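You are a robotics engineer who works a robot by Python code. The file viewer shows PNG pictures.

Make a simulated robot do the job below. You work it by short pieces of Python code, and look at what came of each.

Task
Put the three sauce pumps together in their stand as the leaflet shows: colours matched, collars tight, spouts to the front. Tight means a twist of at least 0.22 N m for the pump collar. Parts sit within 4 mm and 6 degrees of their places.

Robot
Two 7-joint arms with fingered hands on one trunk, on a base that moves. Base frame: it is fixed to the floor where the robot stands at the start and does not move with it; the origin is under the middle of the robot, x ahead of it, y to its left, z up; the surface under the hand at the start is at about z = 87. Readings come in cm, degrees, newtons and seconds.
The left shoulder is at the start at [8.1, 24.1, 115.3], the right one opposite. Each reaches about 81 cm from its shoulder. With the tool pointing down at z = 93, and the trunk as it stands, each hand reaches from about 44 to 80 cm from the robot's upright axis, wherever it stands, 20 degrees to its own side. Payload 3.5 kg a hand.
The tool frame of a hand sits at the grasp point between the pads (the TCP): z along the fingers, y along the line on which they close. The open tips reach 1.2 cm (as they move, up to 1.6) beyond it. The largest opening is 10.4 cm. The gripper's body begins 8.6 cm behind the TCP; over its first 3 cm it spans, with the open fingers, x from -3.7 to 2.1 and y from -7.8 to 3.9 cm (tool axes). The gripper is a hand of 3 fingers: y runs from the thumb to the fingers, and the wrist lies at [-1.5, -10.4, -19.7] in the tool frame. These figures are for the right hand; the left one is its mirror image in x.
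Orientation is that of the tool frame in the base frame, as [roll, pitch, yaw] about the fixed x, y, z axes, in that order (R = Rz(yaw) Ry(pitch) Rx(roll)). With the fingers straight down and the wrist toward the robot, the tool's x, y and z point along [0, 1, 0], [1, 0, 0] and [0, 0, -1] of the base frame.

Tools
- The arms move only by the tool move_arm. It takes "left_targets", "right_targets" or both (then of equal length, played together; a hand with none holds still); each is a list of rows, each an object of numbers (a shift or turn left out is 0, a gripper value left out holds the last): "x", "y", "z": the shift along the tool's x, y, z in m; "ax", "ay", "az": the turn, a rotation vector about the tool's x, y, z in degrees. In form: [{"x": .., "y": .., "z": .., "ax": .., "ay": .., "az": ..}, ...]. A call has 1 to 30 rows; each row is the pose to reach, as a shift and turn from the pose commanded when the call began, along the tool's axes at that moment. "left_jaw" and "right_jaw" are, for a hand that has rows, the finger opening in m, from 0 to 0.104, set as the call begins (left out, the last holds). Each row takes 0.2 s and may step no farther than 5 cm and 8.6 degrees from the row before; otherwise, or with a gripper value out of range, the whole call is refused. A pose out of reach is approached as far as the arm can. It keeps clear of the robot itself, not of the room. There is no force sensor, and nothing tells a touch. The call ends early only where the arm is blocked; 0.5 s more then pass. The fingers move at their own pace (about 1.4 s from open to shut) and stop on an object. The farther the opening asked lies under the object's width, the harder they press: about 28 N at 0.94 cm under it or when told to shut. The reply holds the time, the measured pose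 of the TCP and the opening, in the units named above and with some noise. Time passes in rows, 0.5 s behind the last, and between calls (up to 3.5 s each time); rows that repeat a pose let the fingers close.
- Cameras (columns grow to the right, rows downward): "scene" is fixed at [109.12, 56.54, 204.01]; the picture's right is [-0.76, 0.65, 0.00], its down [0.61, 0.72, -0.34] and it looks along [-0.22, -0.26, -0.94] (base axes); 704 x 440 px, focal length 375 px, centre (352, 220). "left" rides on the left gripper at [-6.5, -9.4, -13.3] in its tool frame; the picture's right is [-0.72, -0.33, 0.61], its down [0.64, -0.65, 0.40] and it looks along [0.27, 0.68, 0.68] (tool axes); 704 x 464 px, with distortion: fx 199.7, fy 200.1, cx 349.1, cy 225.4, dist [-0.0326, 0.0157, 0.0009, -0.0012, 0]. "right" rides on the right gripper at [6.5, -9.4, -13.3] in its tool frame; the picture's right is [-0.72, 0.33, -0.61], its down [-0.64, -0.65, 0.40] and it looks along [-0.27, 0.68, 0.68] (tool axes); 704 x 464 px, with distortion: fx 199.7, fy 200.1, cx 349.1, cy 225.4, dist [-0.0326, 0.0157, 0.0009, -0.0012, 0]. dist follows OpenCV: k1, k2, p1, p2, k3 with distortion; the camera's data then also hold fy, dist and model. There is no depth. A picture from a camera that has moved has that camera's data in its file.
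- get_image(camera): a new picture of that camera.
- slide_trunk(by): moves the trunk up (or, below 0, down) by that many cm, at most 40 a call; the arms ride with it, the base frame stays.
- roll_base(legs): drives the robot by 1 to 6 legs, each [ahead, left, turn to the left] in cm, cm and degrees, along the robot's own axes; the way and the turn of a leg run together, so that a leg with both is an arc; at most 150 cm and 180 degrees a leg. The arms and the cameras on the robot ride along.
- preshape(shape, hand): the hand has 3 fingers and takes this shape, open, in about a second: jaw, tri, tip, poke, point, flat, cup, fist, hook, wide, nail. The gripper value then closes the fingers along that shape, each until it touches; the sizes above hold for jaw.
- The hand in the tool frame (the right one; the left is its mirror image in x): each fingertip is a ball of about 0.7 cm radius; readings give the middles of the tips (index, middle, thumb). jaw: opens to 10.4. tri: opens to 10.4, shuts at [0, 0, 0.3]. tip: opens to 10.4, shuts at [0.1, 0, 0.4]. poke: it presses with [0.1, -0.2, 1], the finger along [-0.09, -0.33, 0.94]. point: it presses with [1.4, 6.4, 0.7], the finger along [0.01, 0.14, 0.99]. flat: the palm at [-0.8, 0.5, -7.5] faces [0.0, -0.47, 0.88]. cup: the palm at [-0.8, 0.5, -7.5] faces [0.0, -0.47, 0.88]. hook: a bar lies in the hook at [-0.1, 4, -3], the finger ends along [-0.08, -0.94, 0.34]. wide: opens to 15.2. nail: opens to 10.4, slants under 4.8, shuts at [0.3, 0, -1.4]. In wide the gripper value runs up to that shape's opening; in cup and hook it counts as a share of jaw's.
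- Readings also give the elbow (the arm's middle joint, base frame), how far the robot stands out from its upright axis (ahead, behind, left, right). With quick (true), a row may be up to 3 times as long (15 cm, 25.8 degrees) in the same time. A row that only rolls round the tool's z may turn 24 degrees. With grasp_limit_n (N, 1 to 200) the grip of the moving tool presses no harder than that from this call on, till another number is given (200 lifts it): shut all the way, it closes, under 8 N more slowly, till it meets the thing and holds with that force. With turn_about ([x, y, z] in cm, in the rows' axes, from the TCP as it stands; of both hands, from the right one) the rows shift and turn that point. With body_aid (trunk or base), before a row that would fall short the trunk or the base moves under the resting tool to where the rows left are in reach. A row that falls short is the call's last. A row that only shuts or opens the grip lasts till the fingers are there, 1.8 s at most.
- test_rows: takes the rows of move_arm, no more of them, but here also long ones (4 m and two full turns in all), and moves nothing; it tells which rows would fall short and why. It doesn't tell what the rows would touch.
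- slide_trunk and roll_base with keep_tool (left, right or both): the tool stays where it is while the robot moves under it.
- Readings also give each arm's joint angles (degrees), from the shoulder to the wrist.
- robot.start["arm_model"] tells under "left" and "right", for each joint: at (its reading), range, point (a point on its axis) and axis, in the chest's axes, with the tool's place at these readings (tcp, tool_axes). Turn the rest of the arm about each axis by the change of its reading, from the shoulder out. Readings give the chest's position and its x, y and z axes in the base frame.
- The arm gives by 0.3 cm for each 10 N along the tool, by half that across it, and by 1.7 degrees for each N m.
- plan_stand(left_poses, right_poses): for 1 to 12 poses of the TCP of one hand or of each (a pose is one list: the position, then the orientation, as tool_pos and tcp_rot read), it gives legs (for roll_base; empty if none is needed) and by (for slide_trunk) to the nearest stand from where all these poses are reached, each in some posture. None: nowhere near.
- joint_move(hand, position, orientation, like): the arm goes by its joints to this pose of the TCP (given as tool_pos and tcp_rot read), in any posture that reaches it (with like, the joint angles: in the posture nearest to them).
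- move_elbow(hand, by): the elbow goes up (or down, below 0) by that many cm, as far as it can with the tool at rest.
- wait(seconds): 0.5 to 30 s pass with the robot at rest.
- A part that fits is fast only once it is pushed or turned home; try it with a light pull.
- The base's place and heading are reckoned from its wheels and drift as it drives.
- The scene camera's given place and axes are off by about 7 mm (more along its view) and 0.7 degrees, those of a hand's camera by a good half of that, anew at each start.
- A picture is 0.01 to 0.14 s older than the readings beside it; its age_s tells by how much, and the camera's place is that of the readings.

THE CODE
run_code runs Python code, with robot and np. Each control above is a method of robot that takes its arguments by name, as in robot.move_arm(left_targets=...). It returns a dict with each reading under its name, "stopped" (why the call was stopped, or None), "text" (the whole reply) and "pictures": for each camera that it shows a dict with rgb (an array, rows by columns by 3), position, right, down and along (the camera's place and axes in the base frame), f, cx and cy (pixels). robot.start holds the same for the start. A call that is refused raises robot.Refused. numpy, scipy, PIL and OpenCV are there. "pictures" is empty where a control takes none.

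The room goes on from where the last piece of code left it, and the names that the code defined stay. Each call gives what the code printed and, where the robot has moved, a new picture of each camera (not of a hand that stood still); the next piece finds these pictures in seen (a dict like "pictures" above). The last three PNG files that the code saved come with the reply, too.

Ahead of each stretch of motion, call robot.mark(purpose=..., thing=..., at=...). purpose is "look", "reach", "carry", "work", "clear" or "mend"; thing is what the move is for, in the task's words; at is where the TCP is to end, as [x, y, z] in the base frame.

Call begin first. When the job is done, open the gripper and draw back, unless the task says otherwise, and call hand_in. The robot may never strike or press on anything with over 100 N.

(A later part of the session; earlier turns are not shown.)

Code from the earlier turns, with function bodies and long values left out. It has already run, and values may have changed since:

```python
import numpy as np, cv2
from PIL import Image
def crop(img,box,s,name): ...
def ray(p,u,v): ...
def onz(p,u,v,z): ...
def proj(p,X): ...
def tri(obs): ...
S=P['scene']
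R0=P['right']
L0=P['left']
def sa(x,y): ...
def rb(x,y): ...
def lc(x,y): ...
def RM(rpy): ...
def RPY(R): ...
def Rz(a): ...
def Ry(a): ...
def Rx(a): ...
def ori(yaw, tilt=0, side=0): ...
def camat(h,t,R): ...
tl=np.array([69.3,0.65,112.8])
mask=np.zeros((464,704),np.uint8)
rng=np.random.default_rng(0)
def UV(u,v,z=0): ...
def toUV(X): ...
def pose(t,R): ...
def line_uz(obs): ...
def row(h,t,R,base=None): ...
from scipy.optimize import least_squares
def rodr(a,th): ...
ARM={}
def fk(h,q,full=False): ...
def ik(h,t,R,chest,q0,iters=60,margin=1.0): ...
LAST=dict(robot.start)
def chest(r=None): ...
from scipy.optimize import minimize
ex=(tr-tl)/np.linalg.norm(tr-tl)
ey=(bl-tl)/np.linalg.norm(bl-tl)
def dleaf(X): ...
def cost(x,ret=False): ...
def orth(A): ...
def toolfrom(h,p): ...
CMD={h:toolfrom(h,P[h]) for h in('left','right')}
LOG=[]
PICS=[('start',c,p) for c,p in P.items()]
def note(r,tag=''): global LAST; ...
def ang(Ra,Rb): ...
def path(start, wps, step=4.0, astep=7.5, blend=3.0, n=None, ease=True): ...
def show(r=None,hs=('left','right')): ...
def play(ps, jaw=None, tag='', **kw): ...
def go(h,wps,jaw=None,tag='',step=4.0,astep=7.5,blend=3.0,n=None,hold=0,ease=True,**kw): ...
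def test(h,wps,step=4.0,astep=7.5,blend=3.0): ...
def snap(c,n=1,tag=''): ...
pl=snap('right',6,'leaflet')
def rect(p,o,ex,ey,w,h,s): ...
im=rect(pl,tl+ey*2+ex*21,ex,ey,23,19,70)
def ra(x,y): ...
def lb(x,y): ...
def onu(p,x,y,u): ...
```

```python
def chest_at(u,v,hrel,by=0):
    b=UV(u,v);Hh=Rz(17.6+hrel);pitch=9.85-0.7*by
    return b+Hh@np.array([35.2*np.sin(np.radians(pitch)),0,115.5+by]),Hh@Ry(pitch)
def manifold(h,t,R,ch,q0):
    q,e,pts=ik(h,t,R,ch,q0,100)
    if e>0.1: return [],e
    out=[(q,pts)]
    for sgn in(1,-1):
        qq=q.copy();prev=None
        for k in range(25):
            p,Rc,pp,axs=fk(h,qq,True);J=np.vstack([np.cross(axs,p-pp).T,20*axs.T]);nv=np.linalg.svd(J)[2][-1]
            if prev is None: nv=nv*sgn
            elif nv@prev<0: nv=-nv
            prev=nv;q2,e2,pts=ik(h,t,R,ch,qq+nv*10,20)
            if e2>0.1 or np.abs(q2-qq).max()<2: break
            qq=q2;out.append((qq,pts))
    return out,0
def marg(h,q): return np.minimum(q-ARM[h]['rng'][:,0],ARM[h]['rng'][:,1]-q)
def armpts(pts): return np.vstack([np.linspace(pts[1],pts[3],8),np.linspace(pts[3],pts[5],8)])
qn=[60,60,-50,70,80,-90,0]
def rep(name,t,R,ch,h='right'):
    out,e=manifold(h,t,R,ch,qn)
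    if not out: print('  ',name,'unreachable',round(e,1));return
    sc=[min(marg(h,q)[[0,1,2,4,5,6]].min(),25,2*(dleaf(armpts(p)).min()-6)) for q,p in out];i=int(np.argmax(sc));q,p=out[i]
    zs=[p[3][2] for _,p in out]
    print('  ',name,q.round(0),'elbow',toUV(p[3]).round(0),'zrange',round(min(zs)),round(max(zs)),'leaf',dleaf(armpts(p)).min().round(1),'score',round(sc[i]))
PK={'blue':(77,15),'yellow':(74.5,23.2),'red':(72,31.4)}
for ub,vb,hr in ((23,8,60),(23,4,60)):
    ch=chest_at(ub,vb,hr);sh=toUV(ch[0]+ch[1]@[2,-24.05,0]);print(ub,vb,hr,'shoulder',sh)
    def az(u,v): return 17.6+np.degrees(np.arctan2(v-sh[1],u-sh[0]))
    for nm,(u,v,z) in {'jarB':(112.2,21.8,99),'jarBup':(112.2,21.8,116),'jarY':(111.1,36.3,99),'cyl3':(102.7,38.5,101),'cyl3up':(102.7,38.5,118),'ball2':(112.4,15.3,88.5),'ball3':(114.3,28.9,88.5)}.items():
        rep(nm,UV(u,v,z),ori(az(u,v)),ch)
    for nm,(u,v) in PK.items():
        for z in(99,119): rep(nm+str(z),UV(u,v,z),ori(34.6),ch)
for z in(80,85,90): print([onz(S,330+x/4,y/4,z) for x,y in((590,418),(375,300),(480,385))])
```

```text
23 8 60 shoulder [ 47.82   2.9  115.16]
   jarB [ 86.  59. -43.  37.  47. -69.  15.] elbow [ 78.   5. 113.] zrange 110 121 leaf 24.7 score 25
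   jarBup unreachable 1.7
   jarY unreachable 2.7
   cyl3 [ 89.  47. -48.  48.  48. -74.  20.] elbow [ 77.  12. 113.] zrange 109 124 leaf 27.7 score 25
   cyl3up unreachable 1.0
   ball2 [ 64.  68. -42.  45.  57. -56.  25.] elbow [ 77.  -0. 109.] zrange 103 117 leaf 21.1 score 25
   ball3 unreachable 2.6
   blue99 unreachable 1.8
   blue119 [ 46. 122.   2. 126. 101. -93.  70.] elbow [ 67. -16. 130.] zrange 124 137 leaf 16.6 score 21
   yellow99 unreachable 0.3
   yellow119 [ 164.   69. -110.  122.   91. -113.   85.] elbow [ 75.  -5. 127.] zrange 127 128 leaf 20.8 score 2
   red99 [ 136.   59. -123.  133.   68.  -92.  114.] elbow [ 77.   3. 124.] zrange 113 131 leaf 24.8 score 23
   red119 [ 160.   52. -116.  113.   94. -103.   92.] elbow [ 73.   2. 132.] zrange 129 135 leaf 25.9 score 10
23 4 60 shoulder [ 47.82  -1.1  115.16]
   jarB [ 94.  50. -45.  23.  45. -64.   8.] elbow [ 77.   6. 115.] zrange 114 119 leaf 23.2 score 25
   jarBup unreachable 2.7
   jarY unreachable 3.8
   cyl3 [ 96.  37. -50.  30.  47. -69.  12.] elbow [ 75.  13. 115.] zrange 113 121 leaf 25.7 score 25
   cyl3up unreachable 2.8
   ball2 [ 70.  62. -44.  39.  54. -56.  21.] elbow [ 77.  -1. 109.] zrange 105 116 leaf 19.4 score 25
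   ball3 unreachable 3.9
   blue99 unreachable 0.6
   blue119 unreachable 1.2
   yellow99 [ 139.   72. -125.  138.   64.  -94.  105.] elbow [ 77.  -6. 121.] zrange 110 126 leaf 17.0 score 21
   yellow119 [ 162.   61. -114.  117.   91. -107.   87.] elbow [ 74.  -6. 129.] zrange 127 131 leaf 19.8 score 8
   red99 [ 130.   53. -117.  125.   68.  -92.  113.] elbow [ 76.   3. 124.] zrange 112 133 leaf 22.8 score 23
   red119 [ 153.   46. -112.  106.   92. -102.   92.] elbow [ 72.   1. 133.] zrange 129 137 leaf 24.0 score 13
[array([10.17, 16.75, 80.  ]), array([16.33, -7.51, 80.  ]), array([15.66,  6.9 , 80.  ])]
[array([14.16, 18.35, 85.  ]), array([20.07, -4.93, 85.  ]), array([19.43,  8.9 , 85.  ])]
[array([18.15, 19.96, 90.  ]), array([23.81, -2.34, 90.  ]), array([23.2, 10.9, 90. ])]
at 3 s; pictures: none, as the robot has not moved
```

```python
def rodv(a,th):
    K=np.array([[0,-a[2],a[1]],[a[2],0,-a[0]],[-a[1],a[0],0]]);th=np.asarray(th)[...,None,None]
    return np.eye(3)+np.sin(th)*K+(1-np.cos(th))*(K@K)
def sp1(a,p,q):
    p=p-(p@a)[...,None]*a;q=q-(q@a)[...,None]*a
    return np.arctan2(np.cross(p,q)@a,(p*q).sum(-1))
def dec3(a1,a2,a3,R):
    q=R@a3;d=a1@a2;al=(d*(a2@a3)-q@a1)/(d*d-1);be=(d*(q@a1)-a2@a3)/(d*d-1);c=np.cross(a1,a2)
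    g2=(1-al**2-be**2-2*al*be*d)/(c@c);g=np.sqrt(np.maximum(g2,0));out=[]
    for s in(1,-1):
        z=al[:,None]*a1+be[:,None]*a2+s*g[:,None]*c
        t2=sp1(a2,np.broadcast_to(a3,z.shape),z);t1=sp1(a1,z,q)
        Rr=np.swapaxes(rodv(a1,t1)@rodv(a2,t2),1,2)@R;e=np.cross(a3,a2);e/=np.linalg.norm(e)
        t3=sp1(a3,np.broadcast_to(e,z.shape),Rr@e);out.append(np.stack([t1,t2,t3],1))
    return out
PSI=np.radians(np.arange(0,360,5.))
for h,m in ARM.items():
    qs=np.linspace(11.4,144,400);Sx=m['pt'][1];Ws=np.array([m['pt'][3]+rodr(m['ax'][3],np.radians(q-m['at'][3]))@(m['pt'][5]-m['pt'][3]) for q in qs])
    m['q4']=qs;m['d4']=np.linalg.norm(Ws-Sx,axis=1);m['wt']=m['T'].T@(m['pt'][5]-m['tcp'])
print(ARM['right']['d4'][[0,-1]],ARM['right']['wt'])
def aik(h,t,R,ch):
    m=ARM[h];cp,cR=ch;tt=cR.T@(np.array(t,float)-cp);RR=cR.T@R;Wp=tt+RR@m['wt'];Sx=m['pt'][1];d=np.linalg.norm(Wp-Sx)
    if d>m['d4'][0] or d<m['d4'][-1]: return None,None,d
    q4=np.interp(-d,-m['d4'],m['q4']);R4=rodr(m['ax'][3],np.radians(q4-m['at'][3]))
    w0=m['pt'][3]+R4@(m['pt'][5]-m['pt'][3])-Sx;w0/=np.linalg.norm(w0);w=(Wp-Sx)/d
    c=np.cross(w0,w);Ra=rodr(c/np.linalg.norm(c),np.arctan2(np.linalg.norm(c),w0@w));Ru=rodv(w,PSI)@Ra
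    Rw=np.swapaxes(Ru@R4,1,2)@RR@m['T'].T;E=(Sx+Ru@(m['pt'][3]-Sx))@cR.T+cp;Q=[]
    for A in dec3(*m['ax'][:3],Ru):
        for B in dec3(*m['ax'][4:],Rw):
            q=np.degrees(np.hstack([A,np.zeros((len(A),1)),B]))+m['at'];q[:,3]=q4;Q.append((q+180)%360-180)
    Q=np.vstack(Q);E=np.vstack([E]*4);ok=(Q>=m['rng'][:,0]).all(1)&(Q<=m['rng'][:,1]).all(1)
    ok&=Q[:,5]<0
    return Q[ok],E[ok],d
Q,E,d=aik('right',*CMD['right'],chest());i=np.argmin(np.abs(Q-LAST['right_joint angles']).sum(1));print(Q[i],E[i],LAST['right_joint angles'])
def score(h,t,R,ch,zmin=108):
    Q,E,d=aik(h,t,R,ch)
    if Q is None or len(Q)==0: return -99,None,None,d
    mg=np.minimum(Q-ARM[h]['rng'][:,0],ARM[h]['rng'][:,1]-Q);mg[:,3]=np.minimum(144-Q[:,3],(Q[:,3]-11)*0.7)
    s=np.minimum(np.minimum(mg.min(1),2*(dleaf(E)-7)),3*(E[:,2]-zmin));i=np.argmax(s);return s[i],Q[i],E[i],d
for ub,vb,hr,by in ((23.5,8,60,0),(23.5,0,60,0),(23.5,0,60,10),(23.5,10,30,0)):
    ch=chest_at(ub,vb,hr,by);print(ub,vb,hr,by,'shoulder',toUV(ch[0]+ch[1]@[2,-24.05,0]))
    for nm,(u,v) in PK.items():
        for z in(99,105,119): print('  ',nm,z,[int(score('right',UV(u,v,z),ori(y),ch)[0]) for y in range(-55,171,15)])
print(list(range(-55,171,15)))
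```

```text
[58.28 23.5 ] [ -1.51 -10.44 -19.72]
[110.7   19.32 -55.13  42.22  78.06 -69.05 -69.92] [ 36.58 -31.69 122.09] [111.7, 19.1, -57.6, 40.5, 80.5, -68.0, -71.0]
23.5 8 60 0 shoulder [ 48.32   2.9  115.16]
   blue 99 [4, 9, 8, 2, -99, -99, -99, -99, -99, 4, 10, 16, 18, 16, 16, 18]
   blue 105 [8, 15, 11, 5, 1, -99, -99, -99, 3, 7, 13, 19, 20, 16, 15, 16]
   blue 119 [5, 5, 6, 10, 12, 17, 17, 18, 19, 18, 18, 19, 17, 16, 14, 9]
   yellow 99 [-99, 4, 11, 12, 6, 2, -99, -99, 0, 3, 8, 14, 20, 20, 22, 23]
   yellow 105 [2, 8, 11, 15, 9, 5, 2, 2, 3, 7, 11, 17, 23, 20, 21, 24]
   yellow 119 [-99, -99, 2, 6, 10, 16, 21, 20, 21, 24, 24, 24, 24, 24, 20, 14]
   red 99 [-99, 4, 10, 16, 16, 14, 10, 7, 7, 9, 12, 18, 24, 31, 28, 31]
   red 105 [0, 8, 12, 13, 14, 17, 13, 10, 10, 12, 15, 21, 27, 30, 31, 32]
   red 119 [-99, 0, 4, 3, 6, 9, 16, 21, 27, 29, 32, 32, 33, 31, 25, 18]
23.5 0 60 0 shoulder [ 48.32  -5.1  115.16]
   blue 99 [3, 8, 15, 15, 9, 5, 3, 2, 4, 8, 13, 19, 22, 19, 17, 18]
   blue 105 [5, 10, 13, 16, 12, 8, 6, 6, 8, 11, 16, 21, 19, 19, 19, 17]
   blue 119 [-99, 0, 3, 8, 11, 18, 22, 23, 23, 22, 22, 23, 20, 19, 18, 12]
   yellow 99 [0, 6, 12, 15, 16, 16, 12, 10, 10, 13, 17, 22, 24, 23, 22, 24]
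   yellow 105 [3, 7, 11, 12, 14, 19, 15, 13, 13, 16, 20, 25, 24, 23, 23, 24]
   yellow 119 [-99, 0, 4, 4, 6, 11, 17, 23, 27, 26, 26, 26, 26, 26, 22, 16]
   red 99 [4, 10, 13, 17, 20, 23, 26, 23, 21, 22, 25, 27, 26, 28, 31, 32]
   red 105 [5, 8, 12, 15, 19, 22, 25, 26, 24, 25, 28, 28, 27, 29, 32, 31]
   red 119 [-99, -99, 4, 9, 11, 13, 17, 21, 25, 29, 32, 33, 33, 32, 25, 18]
23.5 0 60 10 shoulder [ 46.2   -8.78 125.4 ]
   blue 99 [0, 5, 13, 17, 19, 15, 13, 12, 14, 17, 22, 28, 28, 25, 20, 22]
   blue 105 [2, 8, 15, 18, 18, 14, 11, 10, 12, 15, 21, 27, 29, 27, 24, 24]
   blue 119 [3, 6, 9, 13, 18, 20, 18, 17, 19, 22, 27, 33, 31, 29, 27, 21]
   yellow 99 [2, 7, 14, 20, 22, 25, 23, 21, 21, 23, 23, 23, 22, 24, 26, 29]
   yellow 105 [4, 9, 15, 18, 20, 23, 22, 19, 19, 21, 26, 31, 28, 26, 28, 30]
   yellow 119 [3, 5, 8, 11, 15, 19, 24, 26, 26, 28, 32, 34, 33, 33, 31, 25]
   red 99 [9, 14, 19, 22, 24, 27, 31, 34, 33, 32, 30, 31, 31, 32, 34, 36]
   red 105 [10, 13, 17, 19, 22, 25, 29, 33, 31, 32, 32, 33, 33, 34, 36, 36]
   red 119 [-99, 5, 9, 13, 17, 21, 26, 31, 36, 38, 39, 39, 39, 40, 33, 25]
23.5 10 30 0 shoulder [ 42.45  -6.83 115.16]
   blue 99 [11, 17, 20, 22, 22, 17, 15, 16, 17, 17, 18, 17, 14, 14, 13, 15]
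   blue 105 [13, 16, 18, 21, 24, 20, 18, 18, 19, 19, 19, 18, 17, 14, 14, 16]
   blue 119 [4, 9, 10, 11, 15, 19, 23, 20, 20, 20, 19, 19, 20, 19, 15, 7]
   yellow 99 [13, 18, 21, 24, 27, 27, 24, 22, 21, 18, 16, 17, 18, 17, 18, 21]
   yellow 105 [13, 17, 20, 24, 27, 30, 27, 25, 22, 20, 20, 21, 21, 20, 20, 22]
   yellow 119 [1, 7, 12, 14, 17, 20, 25, 27, 26, 25, 24, 26, 25, 25, 18, 9]
   red 99 [9, 14, 18, 22, 27, 31, 36, 31, 30, 27, 26, 26, 26, 26, 28, 29]
   red 105 [6, 11, 16, 21, 27, 31, 36, 35, 31, 30, 29, 28, 28, 27, 29, 25]
   red 119 [-99, 0, 9, 15, 19, 23, 25, 30, 34, 33, 32, 32, 33, 29, 20, 6]
[-55, -40, -25, -10, 5, 20, 35, 50, 65, 80, 95, 110, 125, 140, 155, 170]
at 3 s; pictures: none, as the robot has not moved
```

```python
def sc_(x,y): return (S,330+(x+.5)/4-.5,(y+.5)/4-.5)
def sym(a,b):
    f=lambda X: np.r_[proj(S,[X[0],-X[1],X[2]])[0]-a[1:],proj(S,X)[0]-b[1:]]
    r=least_squares(f,[20,8,100]);return r.x,r.fun
print(sym(sc_(420,72),sc_(582,205)),sym(sc_(385,230),sc_(530,348)))
print(sym(sc_(385,305),sc_(535,412)))
im=Image.fromarray(np.clip(S['rgb']*1.5,0,255).astype(np.uint8)[0:160,380:600]).resize((1320,960),Image.LANCZOS);im=np.array(im)
def dr(im,p,X,x0,y0,s,col,closed=False):
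    uv=(proj(p,X)+.5-[x0,y0])*s-.5;cv2.polylines(im,[np.round(uv*16).astype(np.int32)],closed,col,1,cv2.LINE_AA,4)
a=np.radians(np.arange(0,360,5))
for r_,col in((18,(255,0,0)),(22,(0,255,0))): dr(im,S,np.c_[r_*np.cos(a),r_*np.sin(a),87+0*a],380,0,6,col,True)
dr(im,S,np.c_[24*np.cos(a),24*np.sin(a),15+0*a],380,0,6,(255,255,0),True)
Image.fromarray(im).save('a.png')
for ub,vb,hr,by in ((23,18,60,0),(23,15,70,0)):
    ch=chest_at(ub,vb,hr,by);sh=toUV(ch[0]+ch[1]@[2,-24.05,0]);print(ub,vb,hr,by,'shoulder',sh)
    for nm,(u,v) in PK.items():
        for z in(99,105,119): print('  ',nm,z,[int(score('right',UV(u,v,z),ori(y),ch)[0]) for y in range(-55,171,15)])
    for nm,(u,v,z) in {'jarR':(94.4,23,99),'jarB':(112.2,21.8,99),'jarBup':(109.2,21.8,115),'jarY':(111.1,36.3,99),'jarYup':(108.2,35,115),'cyl3':(102.7,38.5,101),'cyl3up':(102.7,38.5,105),'ball2':(112.4,15.3,88.5),'ball3':(114.3,28.9,88.5)}.items():
        print('  ',nm,[int(score('right',UV(u,v,z),ori(y),ch)[0]) for y in range(-55,171,15)],score('right',UV(u,v,z),ori(az(u,v)),ch)[3].round(1))
```

```text
(array([ 15.44,   9.64, 105.7 ]), array([-0.05,  0.06,  0.04, -0.05])) (array([14.62,  9.66, 87.15]), array([ 0.44, -0.51, -0.43,  0.49]))
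(array([ 9.74, 10.3 , 73.28]), array([ 1.56, -1.78, -1.51,  1.72]))
23 18 60 0 shoulder [ 47.82  12.9  115.16]
   blue 99 [8, 2, -99, -99, -99, -99, -99, -99, 1, 7, 14, 11, 14, 18, 18, 20]
   blue 105 [11, 6, 1, -99, -99, -99, -99, 0, 5, 11, 17, 16, 14, 17, 16, 18]
   blue 119 [15, 15, 16, 15, 14, 14, 16, 14, 15, 14, 15, 15, 16, 13, 8, 3]
   yellow 99 [2, 8, 2, -99, -99, -99, -99, -99, -99, -99, 5, 11, 17, 20, 21, 23]
   yellow 105 [7, 11, 5, 0, -99, -99, -99, -99, -99, 3, 8, 14, 20, 18, 20, 23]
   yellow 119 [6, 6, 7, 8, 13, 14, 13, 15, 17, 20, 19, 21, 21, 19, 13, 9]
   red 99 [-99, 1, 8, 6, 0, -99, -99, -99, -99, -99, 3, 8, 15, 21, 27, 31]
   red 105 [-99, 6, 11, 9, 4, 0, -99, -99, -99, 1, 6, 12, 18, 24, 29, 27]
   red 119 [-99, 0, 2, 6, 11, 14, 16, 16, 17, 20, 24, 29, 31, 26, 20, 15]
   jarR [21, 25, 28, 32, 33, 30, 28, 31, 35, 37, 33, 30, 30, 25, 17, 7] 37.4
   jarB [-99, -99, 11, 23, 27, 29, 26, 20, -99, -99, -99, -99, -99, -99, -99, -99] 54.7
   jarBup [-99, -99, 6, 20, 25, 27, 24, 17, -99, -99, -99, -99, -99, -99, -99, -99] 55.2
   jarY [-99, -99, -99, -99, 5, 15, 16, 10, -99, -99, -99, -99, -99, -99, -99, -99] 57.2
   jarYup [-99, -99, -99, -99, 2, 14, 15, 8, -99, -99, -99, -99, -99, -99, -99, -99] 57.3
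   cyl3 [-99, -99, 21, 27, 32, 33, 32, 32, 34, 31, 20, -99, -99, -99, -99, -99] 50.4
   cyl3up [-99, -99, 18, 25, 29, 34, 36, 35, 35, 29, 17, -99, -99, -99, -99, -99] 51.0
   ball2 [-99, -99, 17, 25, 26, 26, 24, 15, -99, -99, -99, -99, -99, -99, -99, -99] 54.6
   ball3 [-99, -99, -99, -99, -99, 2, -99, -99, -99, -99, -99, -99, -99, -99, -99, -99] 58.4
23 15 70 0 shoulder [ 48.33  14.28 115.16]
   blue 99 [6, 0, -99, -99, -99, -99, -99, -99, 1, 7, 13, 9, 6, 9, 14, 18]
   blue 105 [9, 4, -99, -99, -99, -99, -99, 0, 5, 10, 16, 14, 9, 9, 14, 17]
   blue 119 [21, 21, 18, 15, 13, 14, 15, 18, 18, 13, 9, 11, 13, 12, 7, 3]
   yellow 99 [4, 5, -99, -99, -99, -99, -99, -99, -99, -99, 4, 10, 13, 17, 21, 23]
   yellow 105 [5, 8, 2, -99, -99, -99, -99, -99, -99, 2, 8, 13, 14, 17, 20, 23]
   yellow 119 [11, 13, 12, 13, 12, 12, 12, 14, 16, 16, 17, 18, 20, 19, 13, 8]
   red 99 [0, 2, 8, 3, -99, -99, -99, -99, -99, -99, 1, 7, 13, 19, 24, 29]
   red 105 [0, 7, 12, 6, 1, -99, -99, -99, -99, -99, 4, 10, 16, 22, 27, 26]
   red 119 [2, 4, 5, 7, 9, 13, 14, 14, 15, 18, 22, 27, 31, 25, 19, 14]
   jarR [27, 25, 29, 31, 31, 30, 31, 34, 38, 35, 30, 28, 30, 25, 17, 9] 36.7
   jarB [-99, -99, 17, 26, 30, 31, 29, 22, 7, -99, -99, -99, -99, -99, -99, -99] 54.0
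   jarBup [-99, -99, 14, 24, 28, 29, 27, 20, -99, -99, -99, -99, -99, -99, -99, -99] 54.5
   jarY [-99, -99, -99, -99, 16, 21, 21, 17, -99, -99, -99, -99, -99, -99, -99, -99] 56.2
   jarYup [-99, -99, -99, -99, 15, 20, 20, 16, -99, -99, -99, -99, -99, -99, -99, -99] 56.4
   cyl3 [-99, 11, 27, 31, 31, 37, 40, 41, 40, 34, 24, 2, -99, -99, -99, -99] 49.4
   cyl3up [-99, 4, 24, 32, 32, 38, 41, 41, 38, 32, 22, -99, -99, -99, -99, -99] 50.0
   ball2 [-99, -99, 21, 28, 31, 30, 26, 18, -99, -99, -99, -99, -99, -99, -99, -99] 54.1
   ball3 [-99, -99, -99, -99, 8, 13, 10, -99, -99, -99, -99, -99, -99, -99, -99, -99] 57.6
at 3 s; pictures: a.png
```

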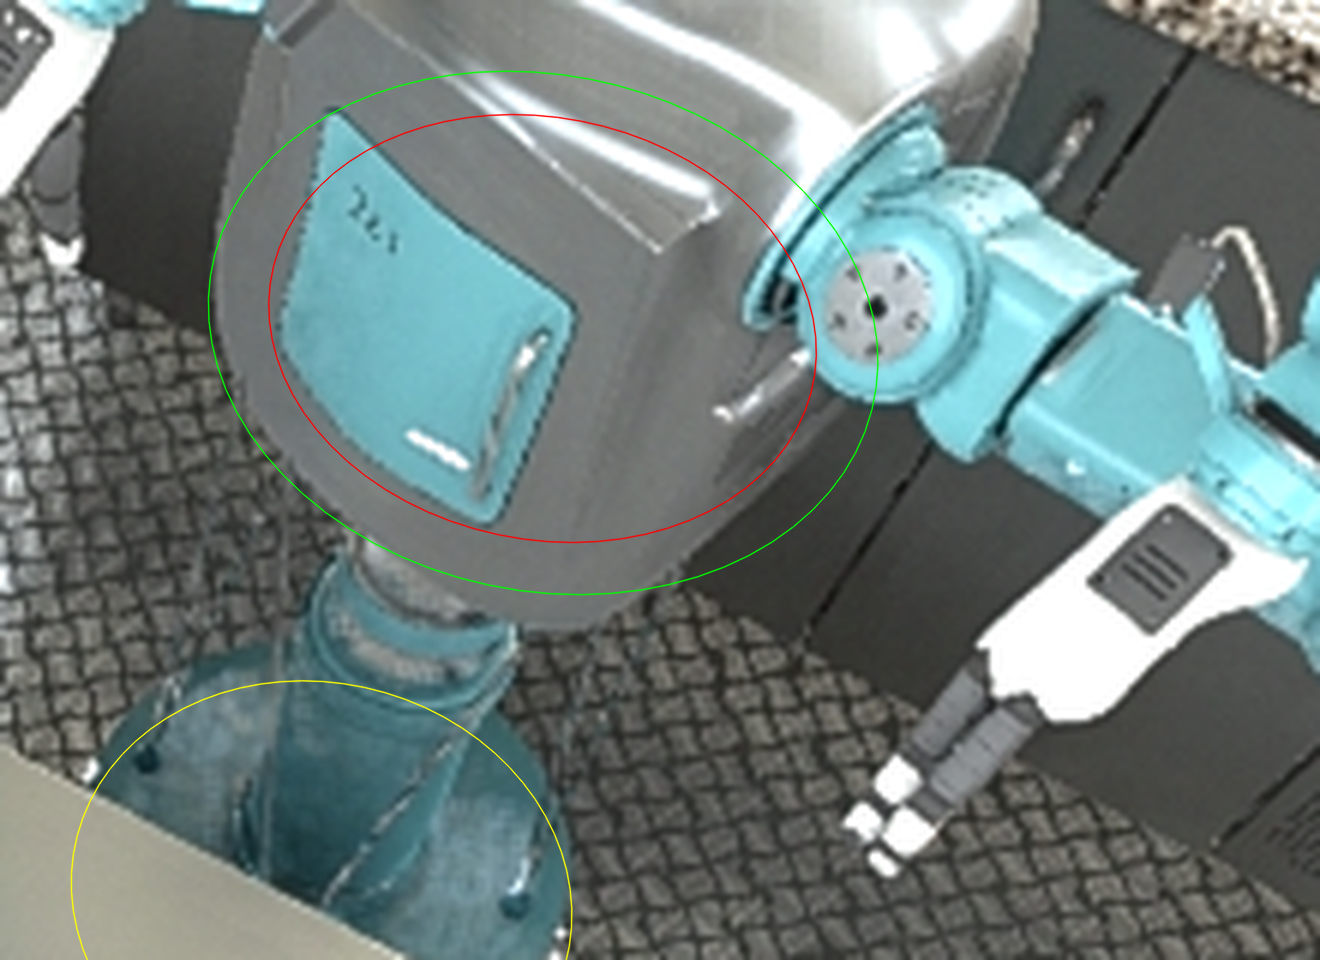

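```python
b=UV(23.6,17);hd=79.6
end=b+Rz(hd)@CMD['right'][0]
robot.mark(purpose='reach',thing='sauce jars',at=[float(x) for x in end])
r=robot.roll_base(legs=[[float(b[0]),float(b[1]),0],[0,0,hd]]);note(r,'drive1');print(r['text'])
```

```text
time: 8.2
left_tool_pos: [-20.22, 66.06, 121.99]
left_tcp_rot: [179.9, 0.0, 169.3]
left_grip_width: 10.35
left_shape: jaw
left_fingertips: [[-0.58, 5.79, 0.3], [1.14, 5.9, 0.39], [0.03, -5.92, 0.24]]
left_joint angles: [28.4, 94.0, 37.7, 109.4, 100.3, -106.7, 22.9]
left_elbow: [-34.12, 42.44, 119.63]
right_tool_pos: [50.5, 93.84, 121.18]
right_tcp_rot: [-179.8, 44.1, -115.4]
right_grip_width: 10.35
right_shape: jaw
right_fingertips: [[0.56, 5.75, 0.37], [-1.1, 5.92, 0.5], [0.07, -5.89, 0.19]]
right_joint angles: [111.7, 19.1, -57.7, 40.9, 80.3, -68.0, -70.5]
right_elbow: [55.33, 53.8, 123.03]
trunk travel left (down, up): [-24.9, 50.5]
robot x, y, heading: [17.1, 23.18, 79.2]
stands out: [79.0, 24.0, 60.3, 38.8]
chest position: [18.3, 29.55, 115.57]
chest axes: [[0.1828, 0.9681, -0.1714], [-0.9826, 0.1855, -0.0003], [0.0315, 0.1685, 0.9852]]
at 8 s; pictures: scene, right, left
```

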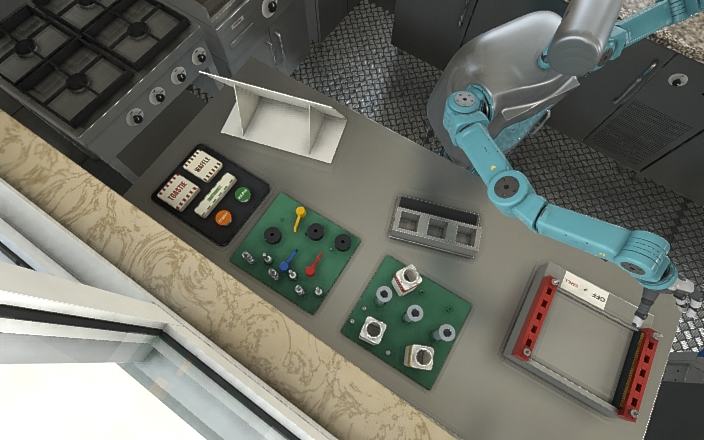

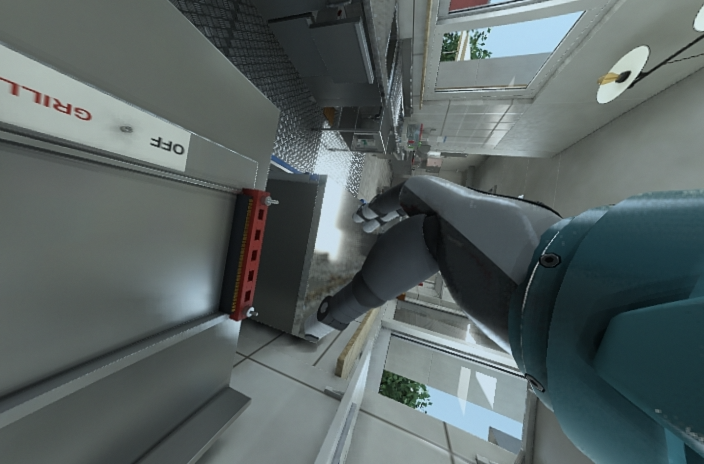

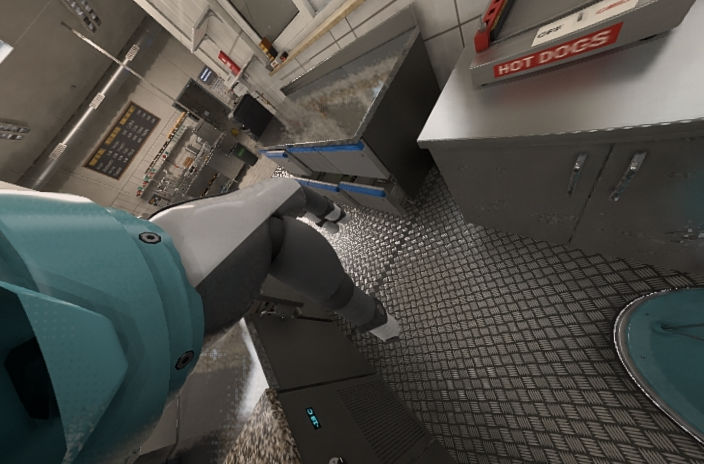

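```python
def meas(h,r=None):
    r=r or LAST;return np.array(r[h+'_tool_pos']),RM(r[h+'_tcp_rot'])
def resync(h,usecam=True):
    t,R=meas(h)
    if usecam:
        t2,R2=toolfrom(h,robot.get_image(camera=h)['pictures'][h]);print(h,'reading-camera',t-t2,ang(R,R2));t=(t+t2)/2;R=orth(R+R2)
    CMD[h]=(t,R)
for h in CMD: resync(h)
EPOCH={'left':len(LOG),'right':len(LOG)}
maskL=mask[:,::-1].copy();dtL=cv2.distanceTransform(cv2.dilate(maskL,np.ones((25,25),np.uint8)),cv2.DIST_L2,3)
tg=np.array([UV(u,v,z) for (u,v) in PK.values() for z in(93,103,116)]);tc=tg[1::3]
HPL=np.array([[0,7,1],[0,-7,1],[0,7.5,-5],[0,5,-9],[0,-7,-9],[-6.5,-9.4,-13.3],[1.5,-10.4,-19.7]])
ch=chest()
def costL(x,ret=False):
    t=x[:3];R=ori(*x[3:]);c=camat('left',t,R)
    z=((tg-c['position'])@c['along'])
    if z.min()<2: return 100-z.min()
    uv=proj(c,tg);pen=(np.maximum(0,25-uv).sum()+np.maximum(0,uv-[670,440]).sum())*0.03
    ui=np.clip(uv,0,[703,463]).astype(int);pen+=dtL[ui[:,1],ui[:,0]].sum()*0.05
    hp=t+HPL@R.T;pen+=np.maximum(0,100-hp[:,2]).sum()
    d=np.linalg.norm(hp[:,None,:2]-tc[None,:,:2],axis=2).min(1);pen+=np.maximum(0,np.array([17,17,17,18,19,21,24])-d).sum()
    huv=np.array([toUV(p) for p in hp]);pen+=np.maximum(0,44-huv[:,1]).sum()
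    pen+=np.maximum(0,111-c['position'][2])
    s,q,E,dd=score('left',t,R,ch,100)
    if q is None: pen+=5+max(0,dd-56)
    else: pen+=max(0,14-s)*0.3
    res_=200/np.linalg.norm(tc-c['position'],axis=1).mean()
    if ret: return res_,pen,s,q,toUV(E) if E is not None else None,toUV(c['position']),uv[1::3].round(0).tolist()
    return -res_+pen+0.006*np.abs(x[4:]).sum()
res=[]
for i in range(14):
    x0=np.r_[UV(rng.uniform(50,62),rng.uniform(45,60),rng.uniform(102,115)),rng.uniform(-10,70),rng.uniform(0,50),rng.uniform(-30,30)]
    r=minimize(costL,x0,method='Nelder-Mead',options=dict(maxfev=700,initial_simplex=np.vstack([x0,x0+np.diag([5,5,5,15,15,15])])));res.append((r.fun,r.x))
res.sort(key=lambda a:a[0])
for f,x in res[:7]: print(round(f,2),x,toUV(x[:3]),costL(x,True))
print('grill',[toUV(onz(S,u,v,z)) for u,v,z in((546,262,96),(503,355,87),(547,276,100),(520,358,100))])
```

```text
left reading-camera [ 0.15 -0.03  0.11] 0.04991554339678394
right reading-camera [0.16 0.04 0.04] 0.1538372098468241
-6.04 [ 56.03  67.82 109.14   8.54  41.85 -12.19] [ 73.91  47.7  109.14] (np.float64(6.3629325397072725), np.float64(0.0), np.float64(14.035031527010517), array([101.02,  -8.96, -89.47,  61.77, 131.78, -14.93, -32.57]), array([ 26.68,  58.03, 115.84]), array([ 56.97,  46.81, 113.57]), [[627.0, 137.0], [595.0, 173.0], [557.0, 220.0]])
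-5.94 [ 55.57  68.57 105.68  17.92  39.89 -24.72] [ 73.7   48.56 105.68] (np.float64(6.325146549704507), np.float64(0.0), np.float64(14.21633321400003), array([ 95.76,  -8.78, -89.83,  58.67, 143.91, -16.03, -40.14]), array([ 26.57,  58.03, 113.12]), array([ 57.  ,  48.13, 111.  ]), [[638.0, 150.0], [600.0, 178.0], [554.0, 213.0]])
-5.85 [ 53.98  67.38 104.55  17.53  32.75 -25.67] [ 71.83  47.9  104.55] (np.float64(6.199015376232585), np.float64(1.851203873457052e-05), np.float64(16.145581756867898), array([ 98.31,  -6.85, -91.71,  62.62, 131.37, -19.38, -21.9 ]), array([ 25.84,  58.76, 114.33]), array([ 55.92,  47.83, 111.91]), [[594.0, 149.0], [560.0, 174.0], [518.0, 206.0]])
-5.84 [ 54.35  67.21 107.75  15.53  29.13 -20.85] [ 72.12  47.63 107.75] (np.float64(6.143760615879109), np.float64(5.752395014724243e-06), np.float64(13.999980825349951), array([104.  ,  -9.  , -89.83,  61.11, 119.34, -25.19,  -8.04]), array([ 26.66,  57.95, 117.34]), array([ 56.7 ,  46.84, 116.05]), [[598.0, 152.0], [564.0, 184.0], [523.0, 225.0]])
-5.59 [ 50.83  66.25 102.77  24.52   7.73 -37.3 ] [ 68.48  47.78 102.77] (np.float64(5.85614464315315), np.float64(0.0), np.float64(14.000042250946706), array([100.8 ,  -9.  , -89.84,  55.86, 123.48, -41.35,   5.62]), array([ 26.69,  58.02, 115.7 ]), array([ 56.95,  49.29, 115.9 ]), [[570.0, 167.0], [535.0, 185.0], [492.0, 207.0]])
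-5.29 [ 45.44  63.83 101.4   31.97   3.82 -40.16] [ 62.61  47.11 101.4 ] (np.float64(5.553120288076223), np.float64(0.0), np.float64(28.274323975975193), array([ 98.48,   5.27, -89.05,  82.49, 100.95, -36.3 ,  36.32]), array([ 20.57,  62.39, 114.53]), array([ 51.71,  48.04, 115.1 ]), [[563.0, 162.0], [522.0, 172.0], [474.0, 185.0]])
-4.89 [ 41.39  61.27 103.11  30.27  19.12 -30.51] [ 57.98  45.89 103.11] (np.float64(5.190718533783482), np.float64(0.0), np.float64(36.23086288809316), array([101.47,  16.68, -92.08, 107.77,  62.39, -28.77,  64.98]), array([ 15.01,  64.72, 115.94]), array([ 44.34,  44.  , 113.97]), [[531.0, 144.0], [490.0, 161.0], [445.0, 179.0]])
grill [array([68.32, 55.21, 96.  ]), array([96.92, 58.04, 87.  ]), array([ 73.9 ,  55.71, 100.  ]), array([ 97.93,  57.96, 100.  ])]
at 8 s; pictures: none, as the robot has not moved
```

```python
def simq(h,ps):
    q=np.array(LAST[h+'_joint angles']);ch=chest();out=[]
    for t,R in ps:
        q,e,pts=ik(h,t,R,ch,q);out.append((q,e,pts))
    return out
def both(wr,wl,jaw=None,tag='',dry=False,**k):
    n_=max(len(path(CMD['right'],wr,**k)),len(path(CMD['left'],wl,**k)))
    ps={'right':path(CMD['right'],wr,n=n_,**k),'left':path(CMD['left'],wl,n=n_,**k)}
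    r=robot.test_rows(**{h+'_targets':[row(h,t,R) for t,R in v[:30]] for h,v in ps.items()});print(n_,r['text'].split('\n')[0])
    if dry or not r['text'].startswith('every'): return ps
    return play(ps,jaw,tag)
r1=([77,57,119],ori(68));l1=([22,67,115],ori(48,16,-10))
c=camat('right',*r1)
for nm,X in {'blue':UV(77,15,93),'red':UV(72,31.4,93),'jarY':UV(111,36,102),'cyl3':UV(102.7,38.5,102),'jarR':UV(94.4,23,102),'jarB':UV(112,22,102)}.items():
    uv=proj(c,X)[0];print(nm,uv,mask[int(np.clip(uv[1],0,463)),int(np.clip(uv[0],0,703))])
ps=both([r1],[l1],dry=True)
for h in ps:
    for q,e,pts in simq(h,ps[h])[::3]: print(h,q.round(0),round(e,2),pts[3])
robot.mark(purpose='reach',thing='yellow jar',at=[95,68,99])
r=both([r1],[l1],jaw={'right':8.5},tag='in1');show()
```

```text
blue [106.57 511.05] 0
red [ 82.34 331.96] 0
jarY [366.05 258.97] 1
cyl3 [333.04 247.93] 0
jarR [305.3  350.78] 0
jarB [386.28 327.38] 0
14 every row is in reach
right [110.  24. -58.  49.  79. -69. -63.] 0.0 [ 57.16  52.57 121.92]
right [107.  42. -58.  76.  74. -75. -31.] 0.0 [ 64.85  46.72 119.9 ]
right [107.  57. -56.  89.  74. -83.  -9.] 0.0 [ 69.19  40.44 119.1 ]
right [107.  69. -54.  95.  77. -92.   6.] 0.0 [ 71.53  34.24 118.62]
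right [ 109.   80.  -52.   93.   79. -101.   16.] 0.0 [ 72.41  28.68 118.18]
left [  28.   94.   37.  112.  102. -104.   25.] 0.0 [-34.21  42.42 119.78]
left [ 22. 101.  36. 123. 109. -86.  34.] 0.0 [-33.59  42.1  123.01]
left [ 11. 113.  39. 130. 111. -63.  42.] 0.0 [-31.19  42.8  128.76]
left [ -0. 128.  44. 132. 107. -42.  52.] 0.0 [-26.03  45.59 134.74]
left [ -9. 145.  47. 129.  93. -25.  69.] 0.01 [-18.14  49.06 139.14]
14 every row is in reach
t 11.6 stopped: None
  left [22.07, 67.06, 115.12] [163.8, 9.9, 135.0] w 10.38 q [-19.6, 142.0, 57.9, 128.1, 87.1, -32.5, 71.3] elbow [-18.52, 52.62, 136.24] | cmd [ 22.  67. 115.]
  right [76.88, 56.95, 119.08] [179.9, 0.0, 157.7] w 8.54 q [108.6, 81.1, -50.6, 92.8, 79.2, -103.0, 17.7] elbow [72.66, 28.26, 117.95] | cmd [ 77.  57. 119.]
at 12 s; pictures: scene, right, left
```

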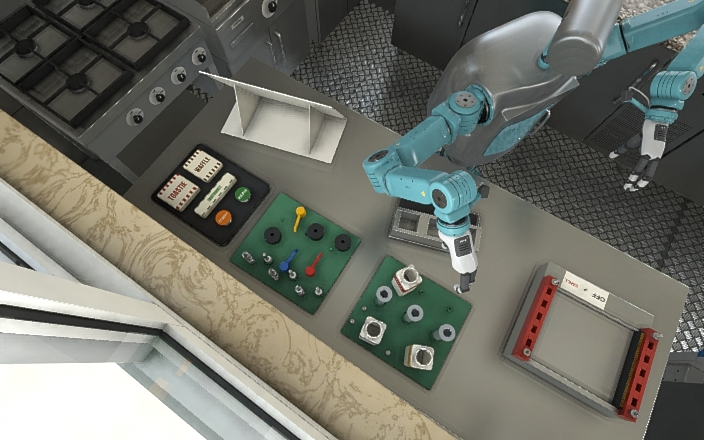

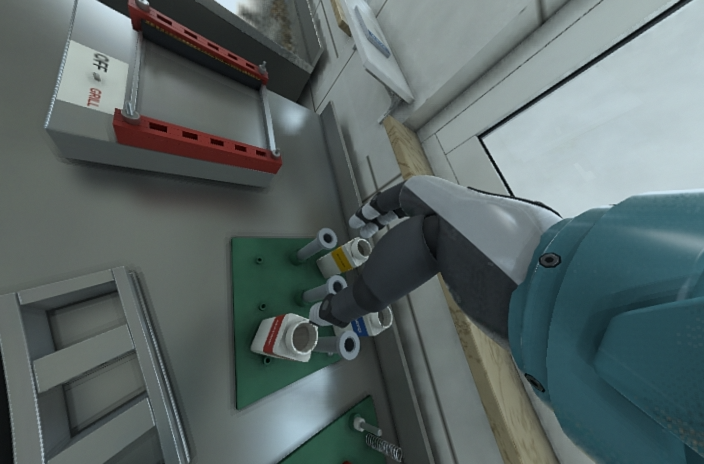

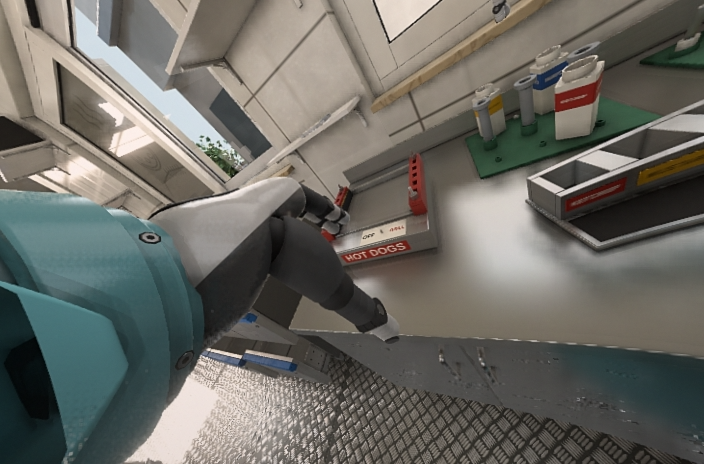

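```python
def snapc(h,n=4,tag=''):
    p=snap(h,n,tag)
    if h!='scene': p['cmd']=(CMD[h][0].copy(),CMD[h][1].copy());p['hand']=h;p['read']=meas(h)
    return p
R1=snapc('right',4,'R1');L1=snapc('left',4,'L1')
def view(p,box,s,name=None,curves=(),gain=1.0,pts=(),grid=0):
    x0,y0,x1,y1=[int(a) for a in box];x0=max(x0,0);y0=max(y0,0);x1=min(x1,p['rgb'].shape[1]);y1=min(y1,p['rgb'].shape[0])
    im=np.clip(p['rgb'][y0:y1,x0:x1].astype(float)*gain,0,255).astype(np.uint8)
    im=cv2.resize(im,None,fx=s,fy=s,interpolation=cv2.INTER_CUBIC)
    cols=[(255,0,255),(0,255,255),(255,255,0),(0,255,0),(255,80,0)]
    for i,X in enumerate(curves):
        col=cols[i%5]
        if isinstance(X,tuple): X,col=X
        dr(im,p,X,x0,y0,s,col)
    for q in pts:
        u,v=(np.array(q[:2])+.5-[x0,y0])*s-.5;cv2.circle(im,(int(u*16),int(v*16)),24,(255,0,0),-1,cv2.LINE_AA,4)
    if grid:
        for x in range(-(-x0//grid)*grid,x1,grid):
            X=int((x+.5-x0)*s);cv2.line(im,(X,0),(X,8),(255,255,0),1);cv2.putText(im,str(x),(X-12,20),0,0.4,(255,255,0),1)
        for y in range(-(-y0//grid)*grid,y1,grid):
            Y=int((y+.5-y0)*s);cv2.line(im,(0,Y),(8,Y),(255,255,0),1);cv2.putText(im,str(y),(10,Y+4),0,0.4,(255,255,0),1)
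    if name: Image.fromarray(im).save(name)
    return im
view(R1,(220,200,420,464),6,'a.png',gain=1.4,grid=20)
view(R1,(0,250,220,464),6,'b.png',gain=1.6,grid=20)
view(L1,(450,20,704,270),6,'c.png',gain=1.2,grid=20)
```

```text
at 12 s; pictures: a.png, b.png, c.png
```

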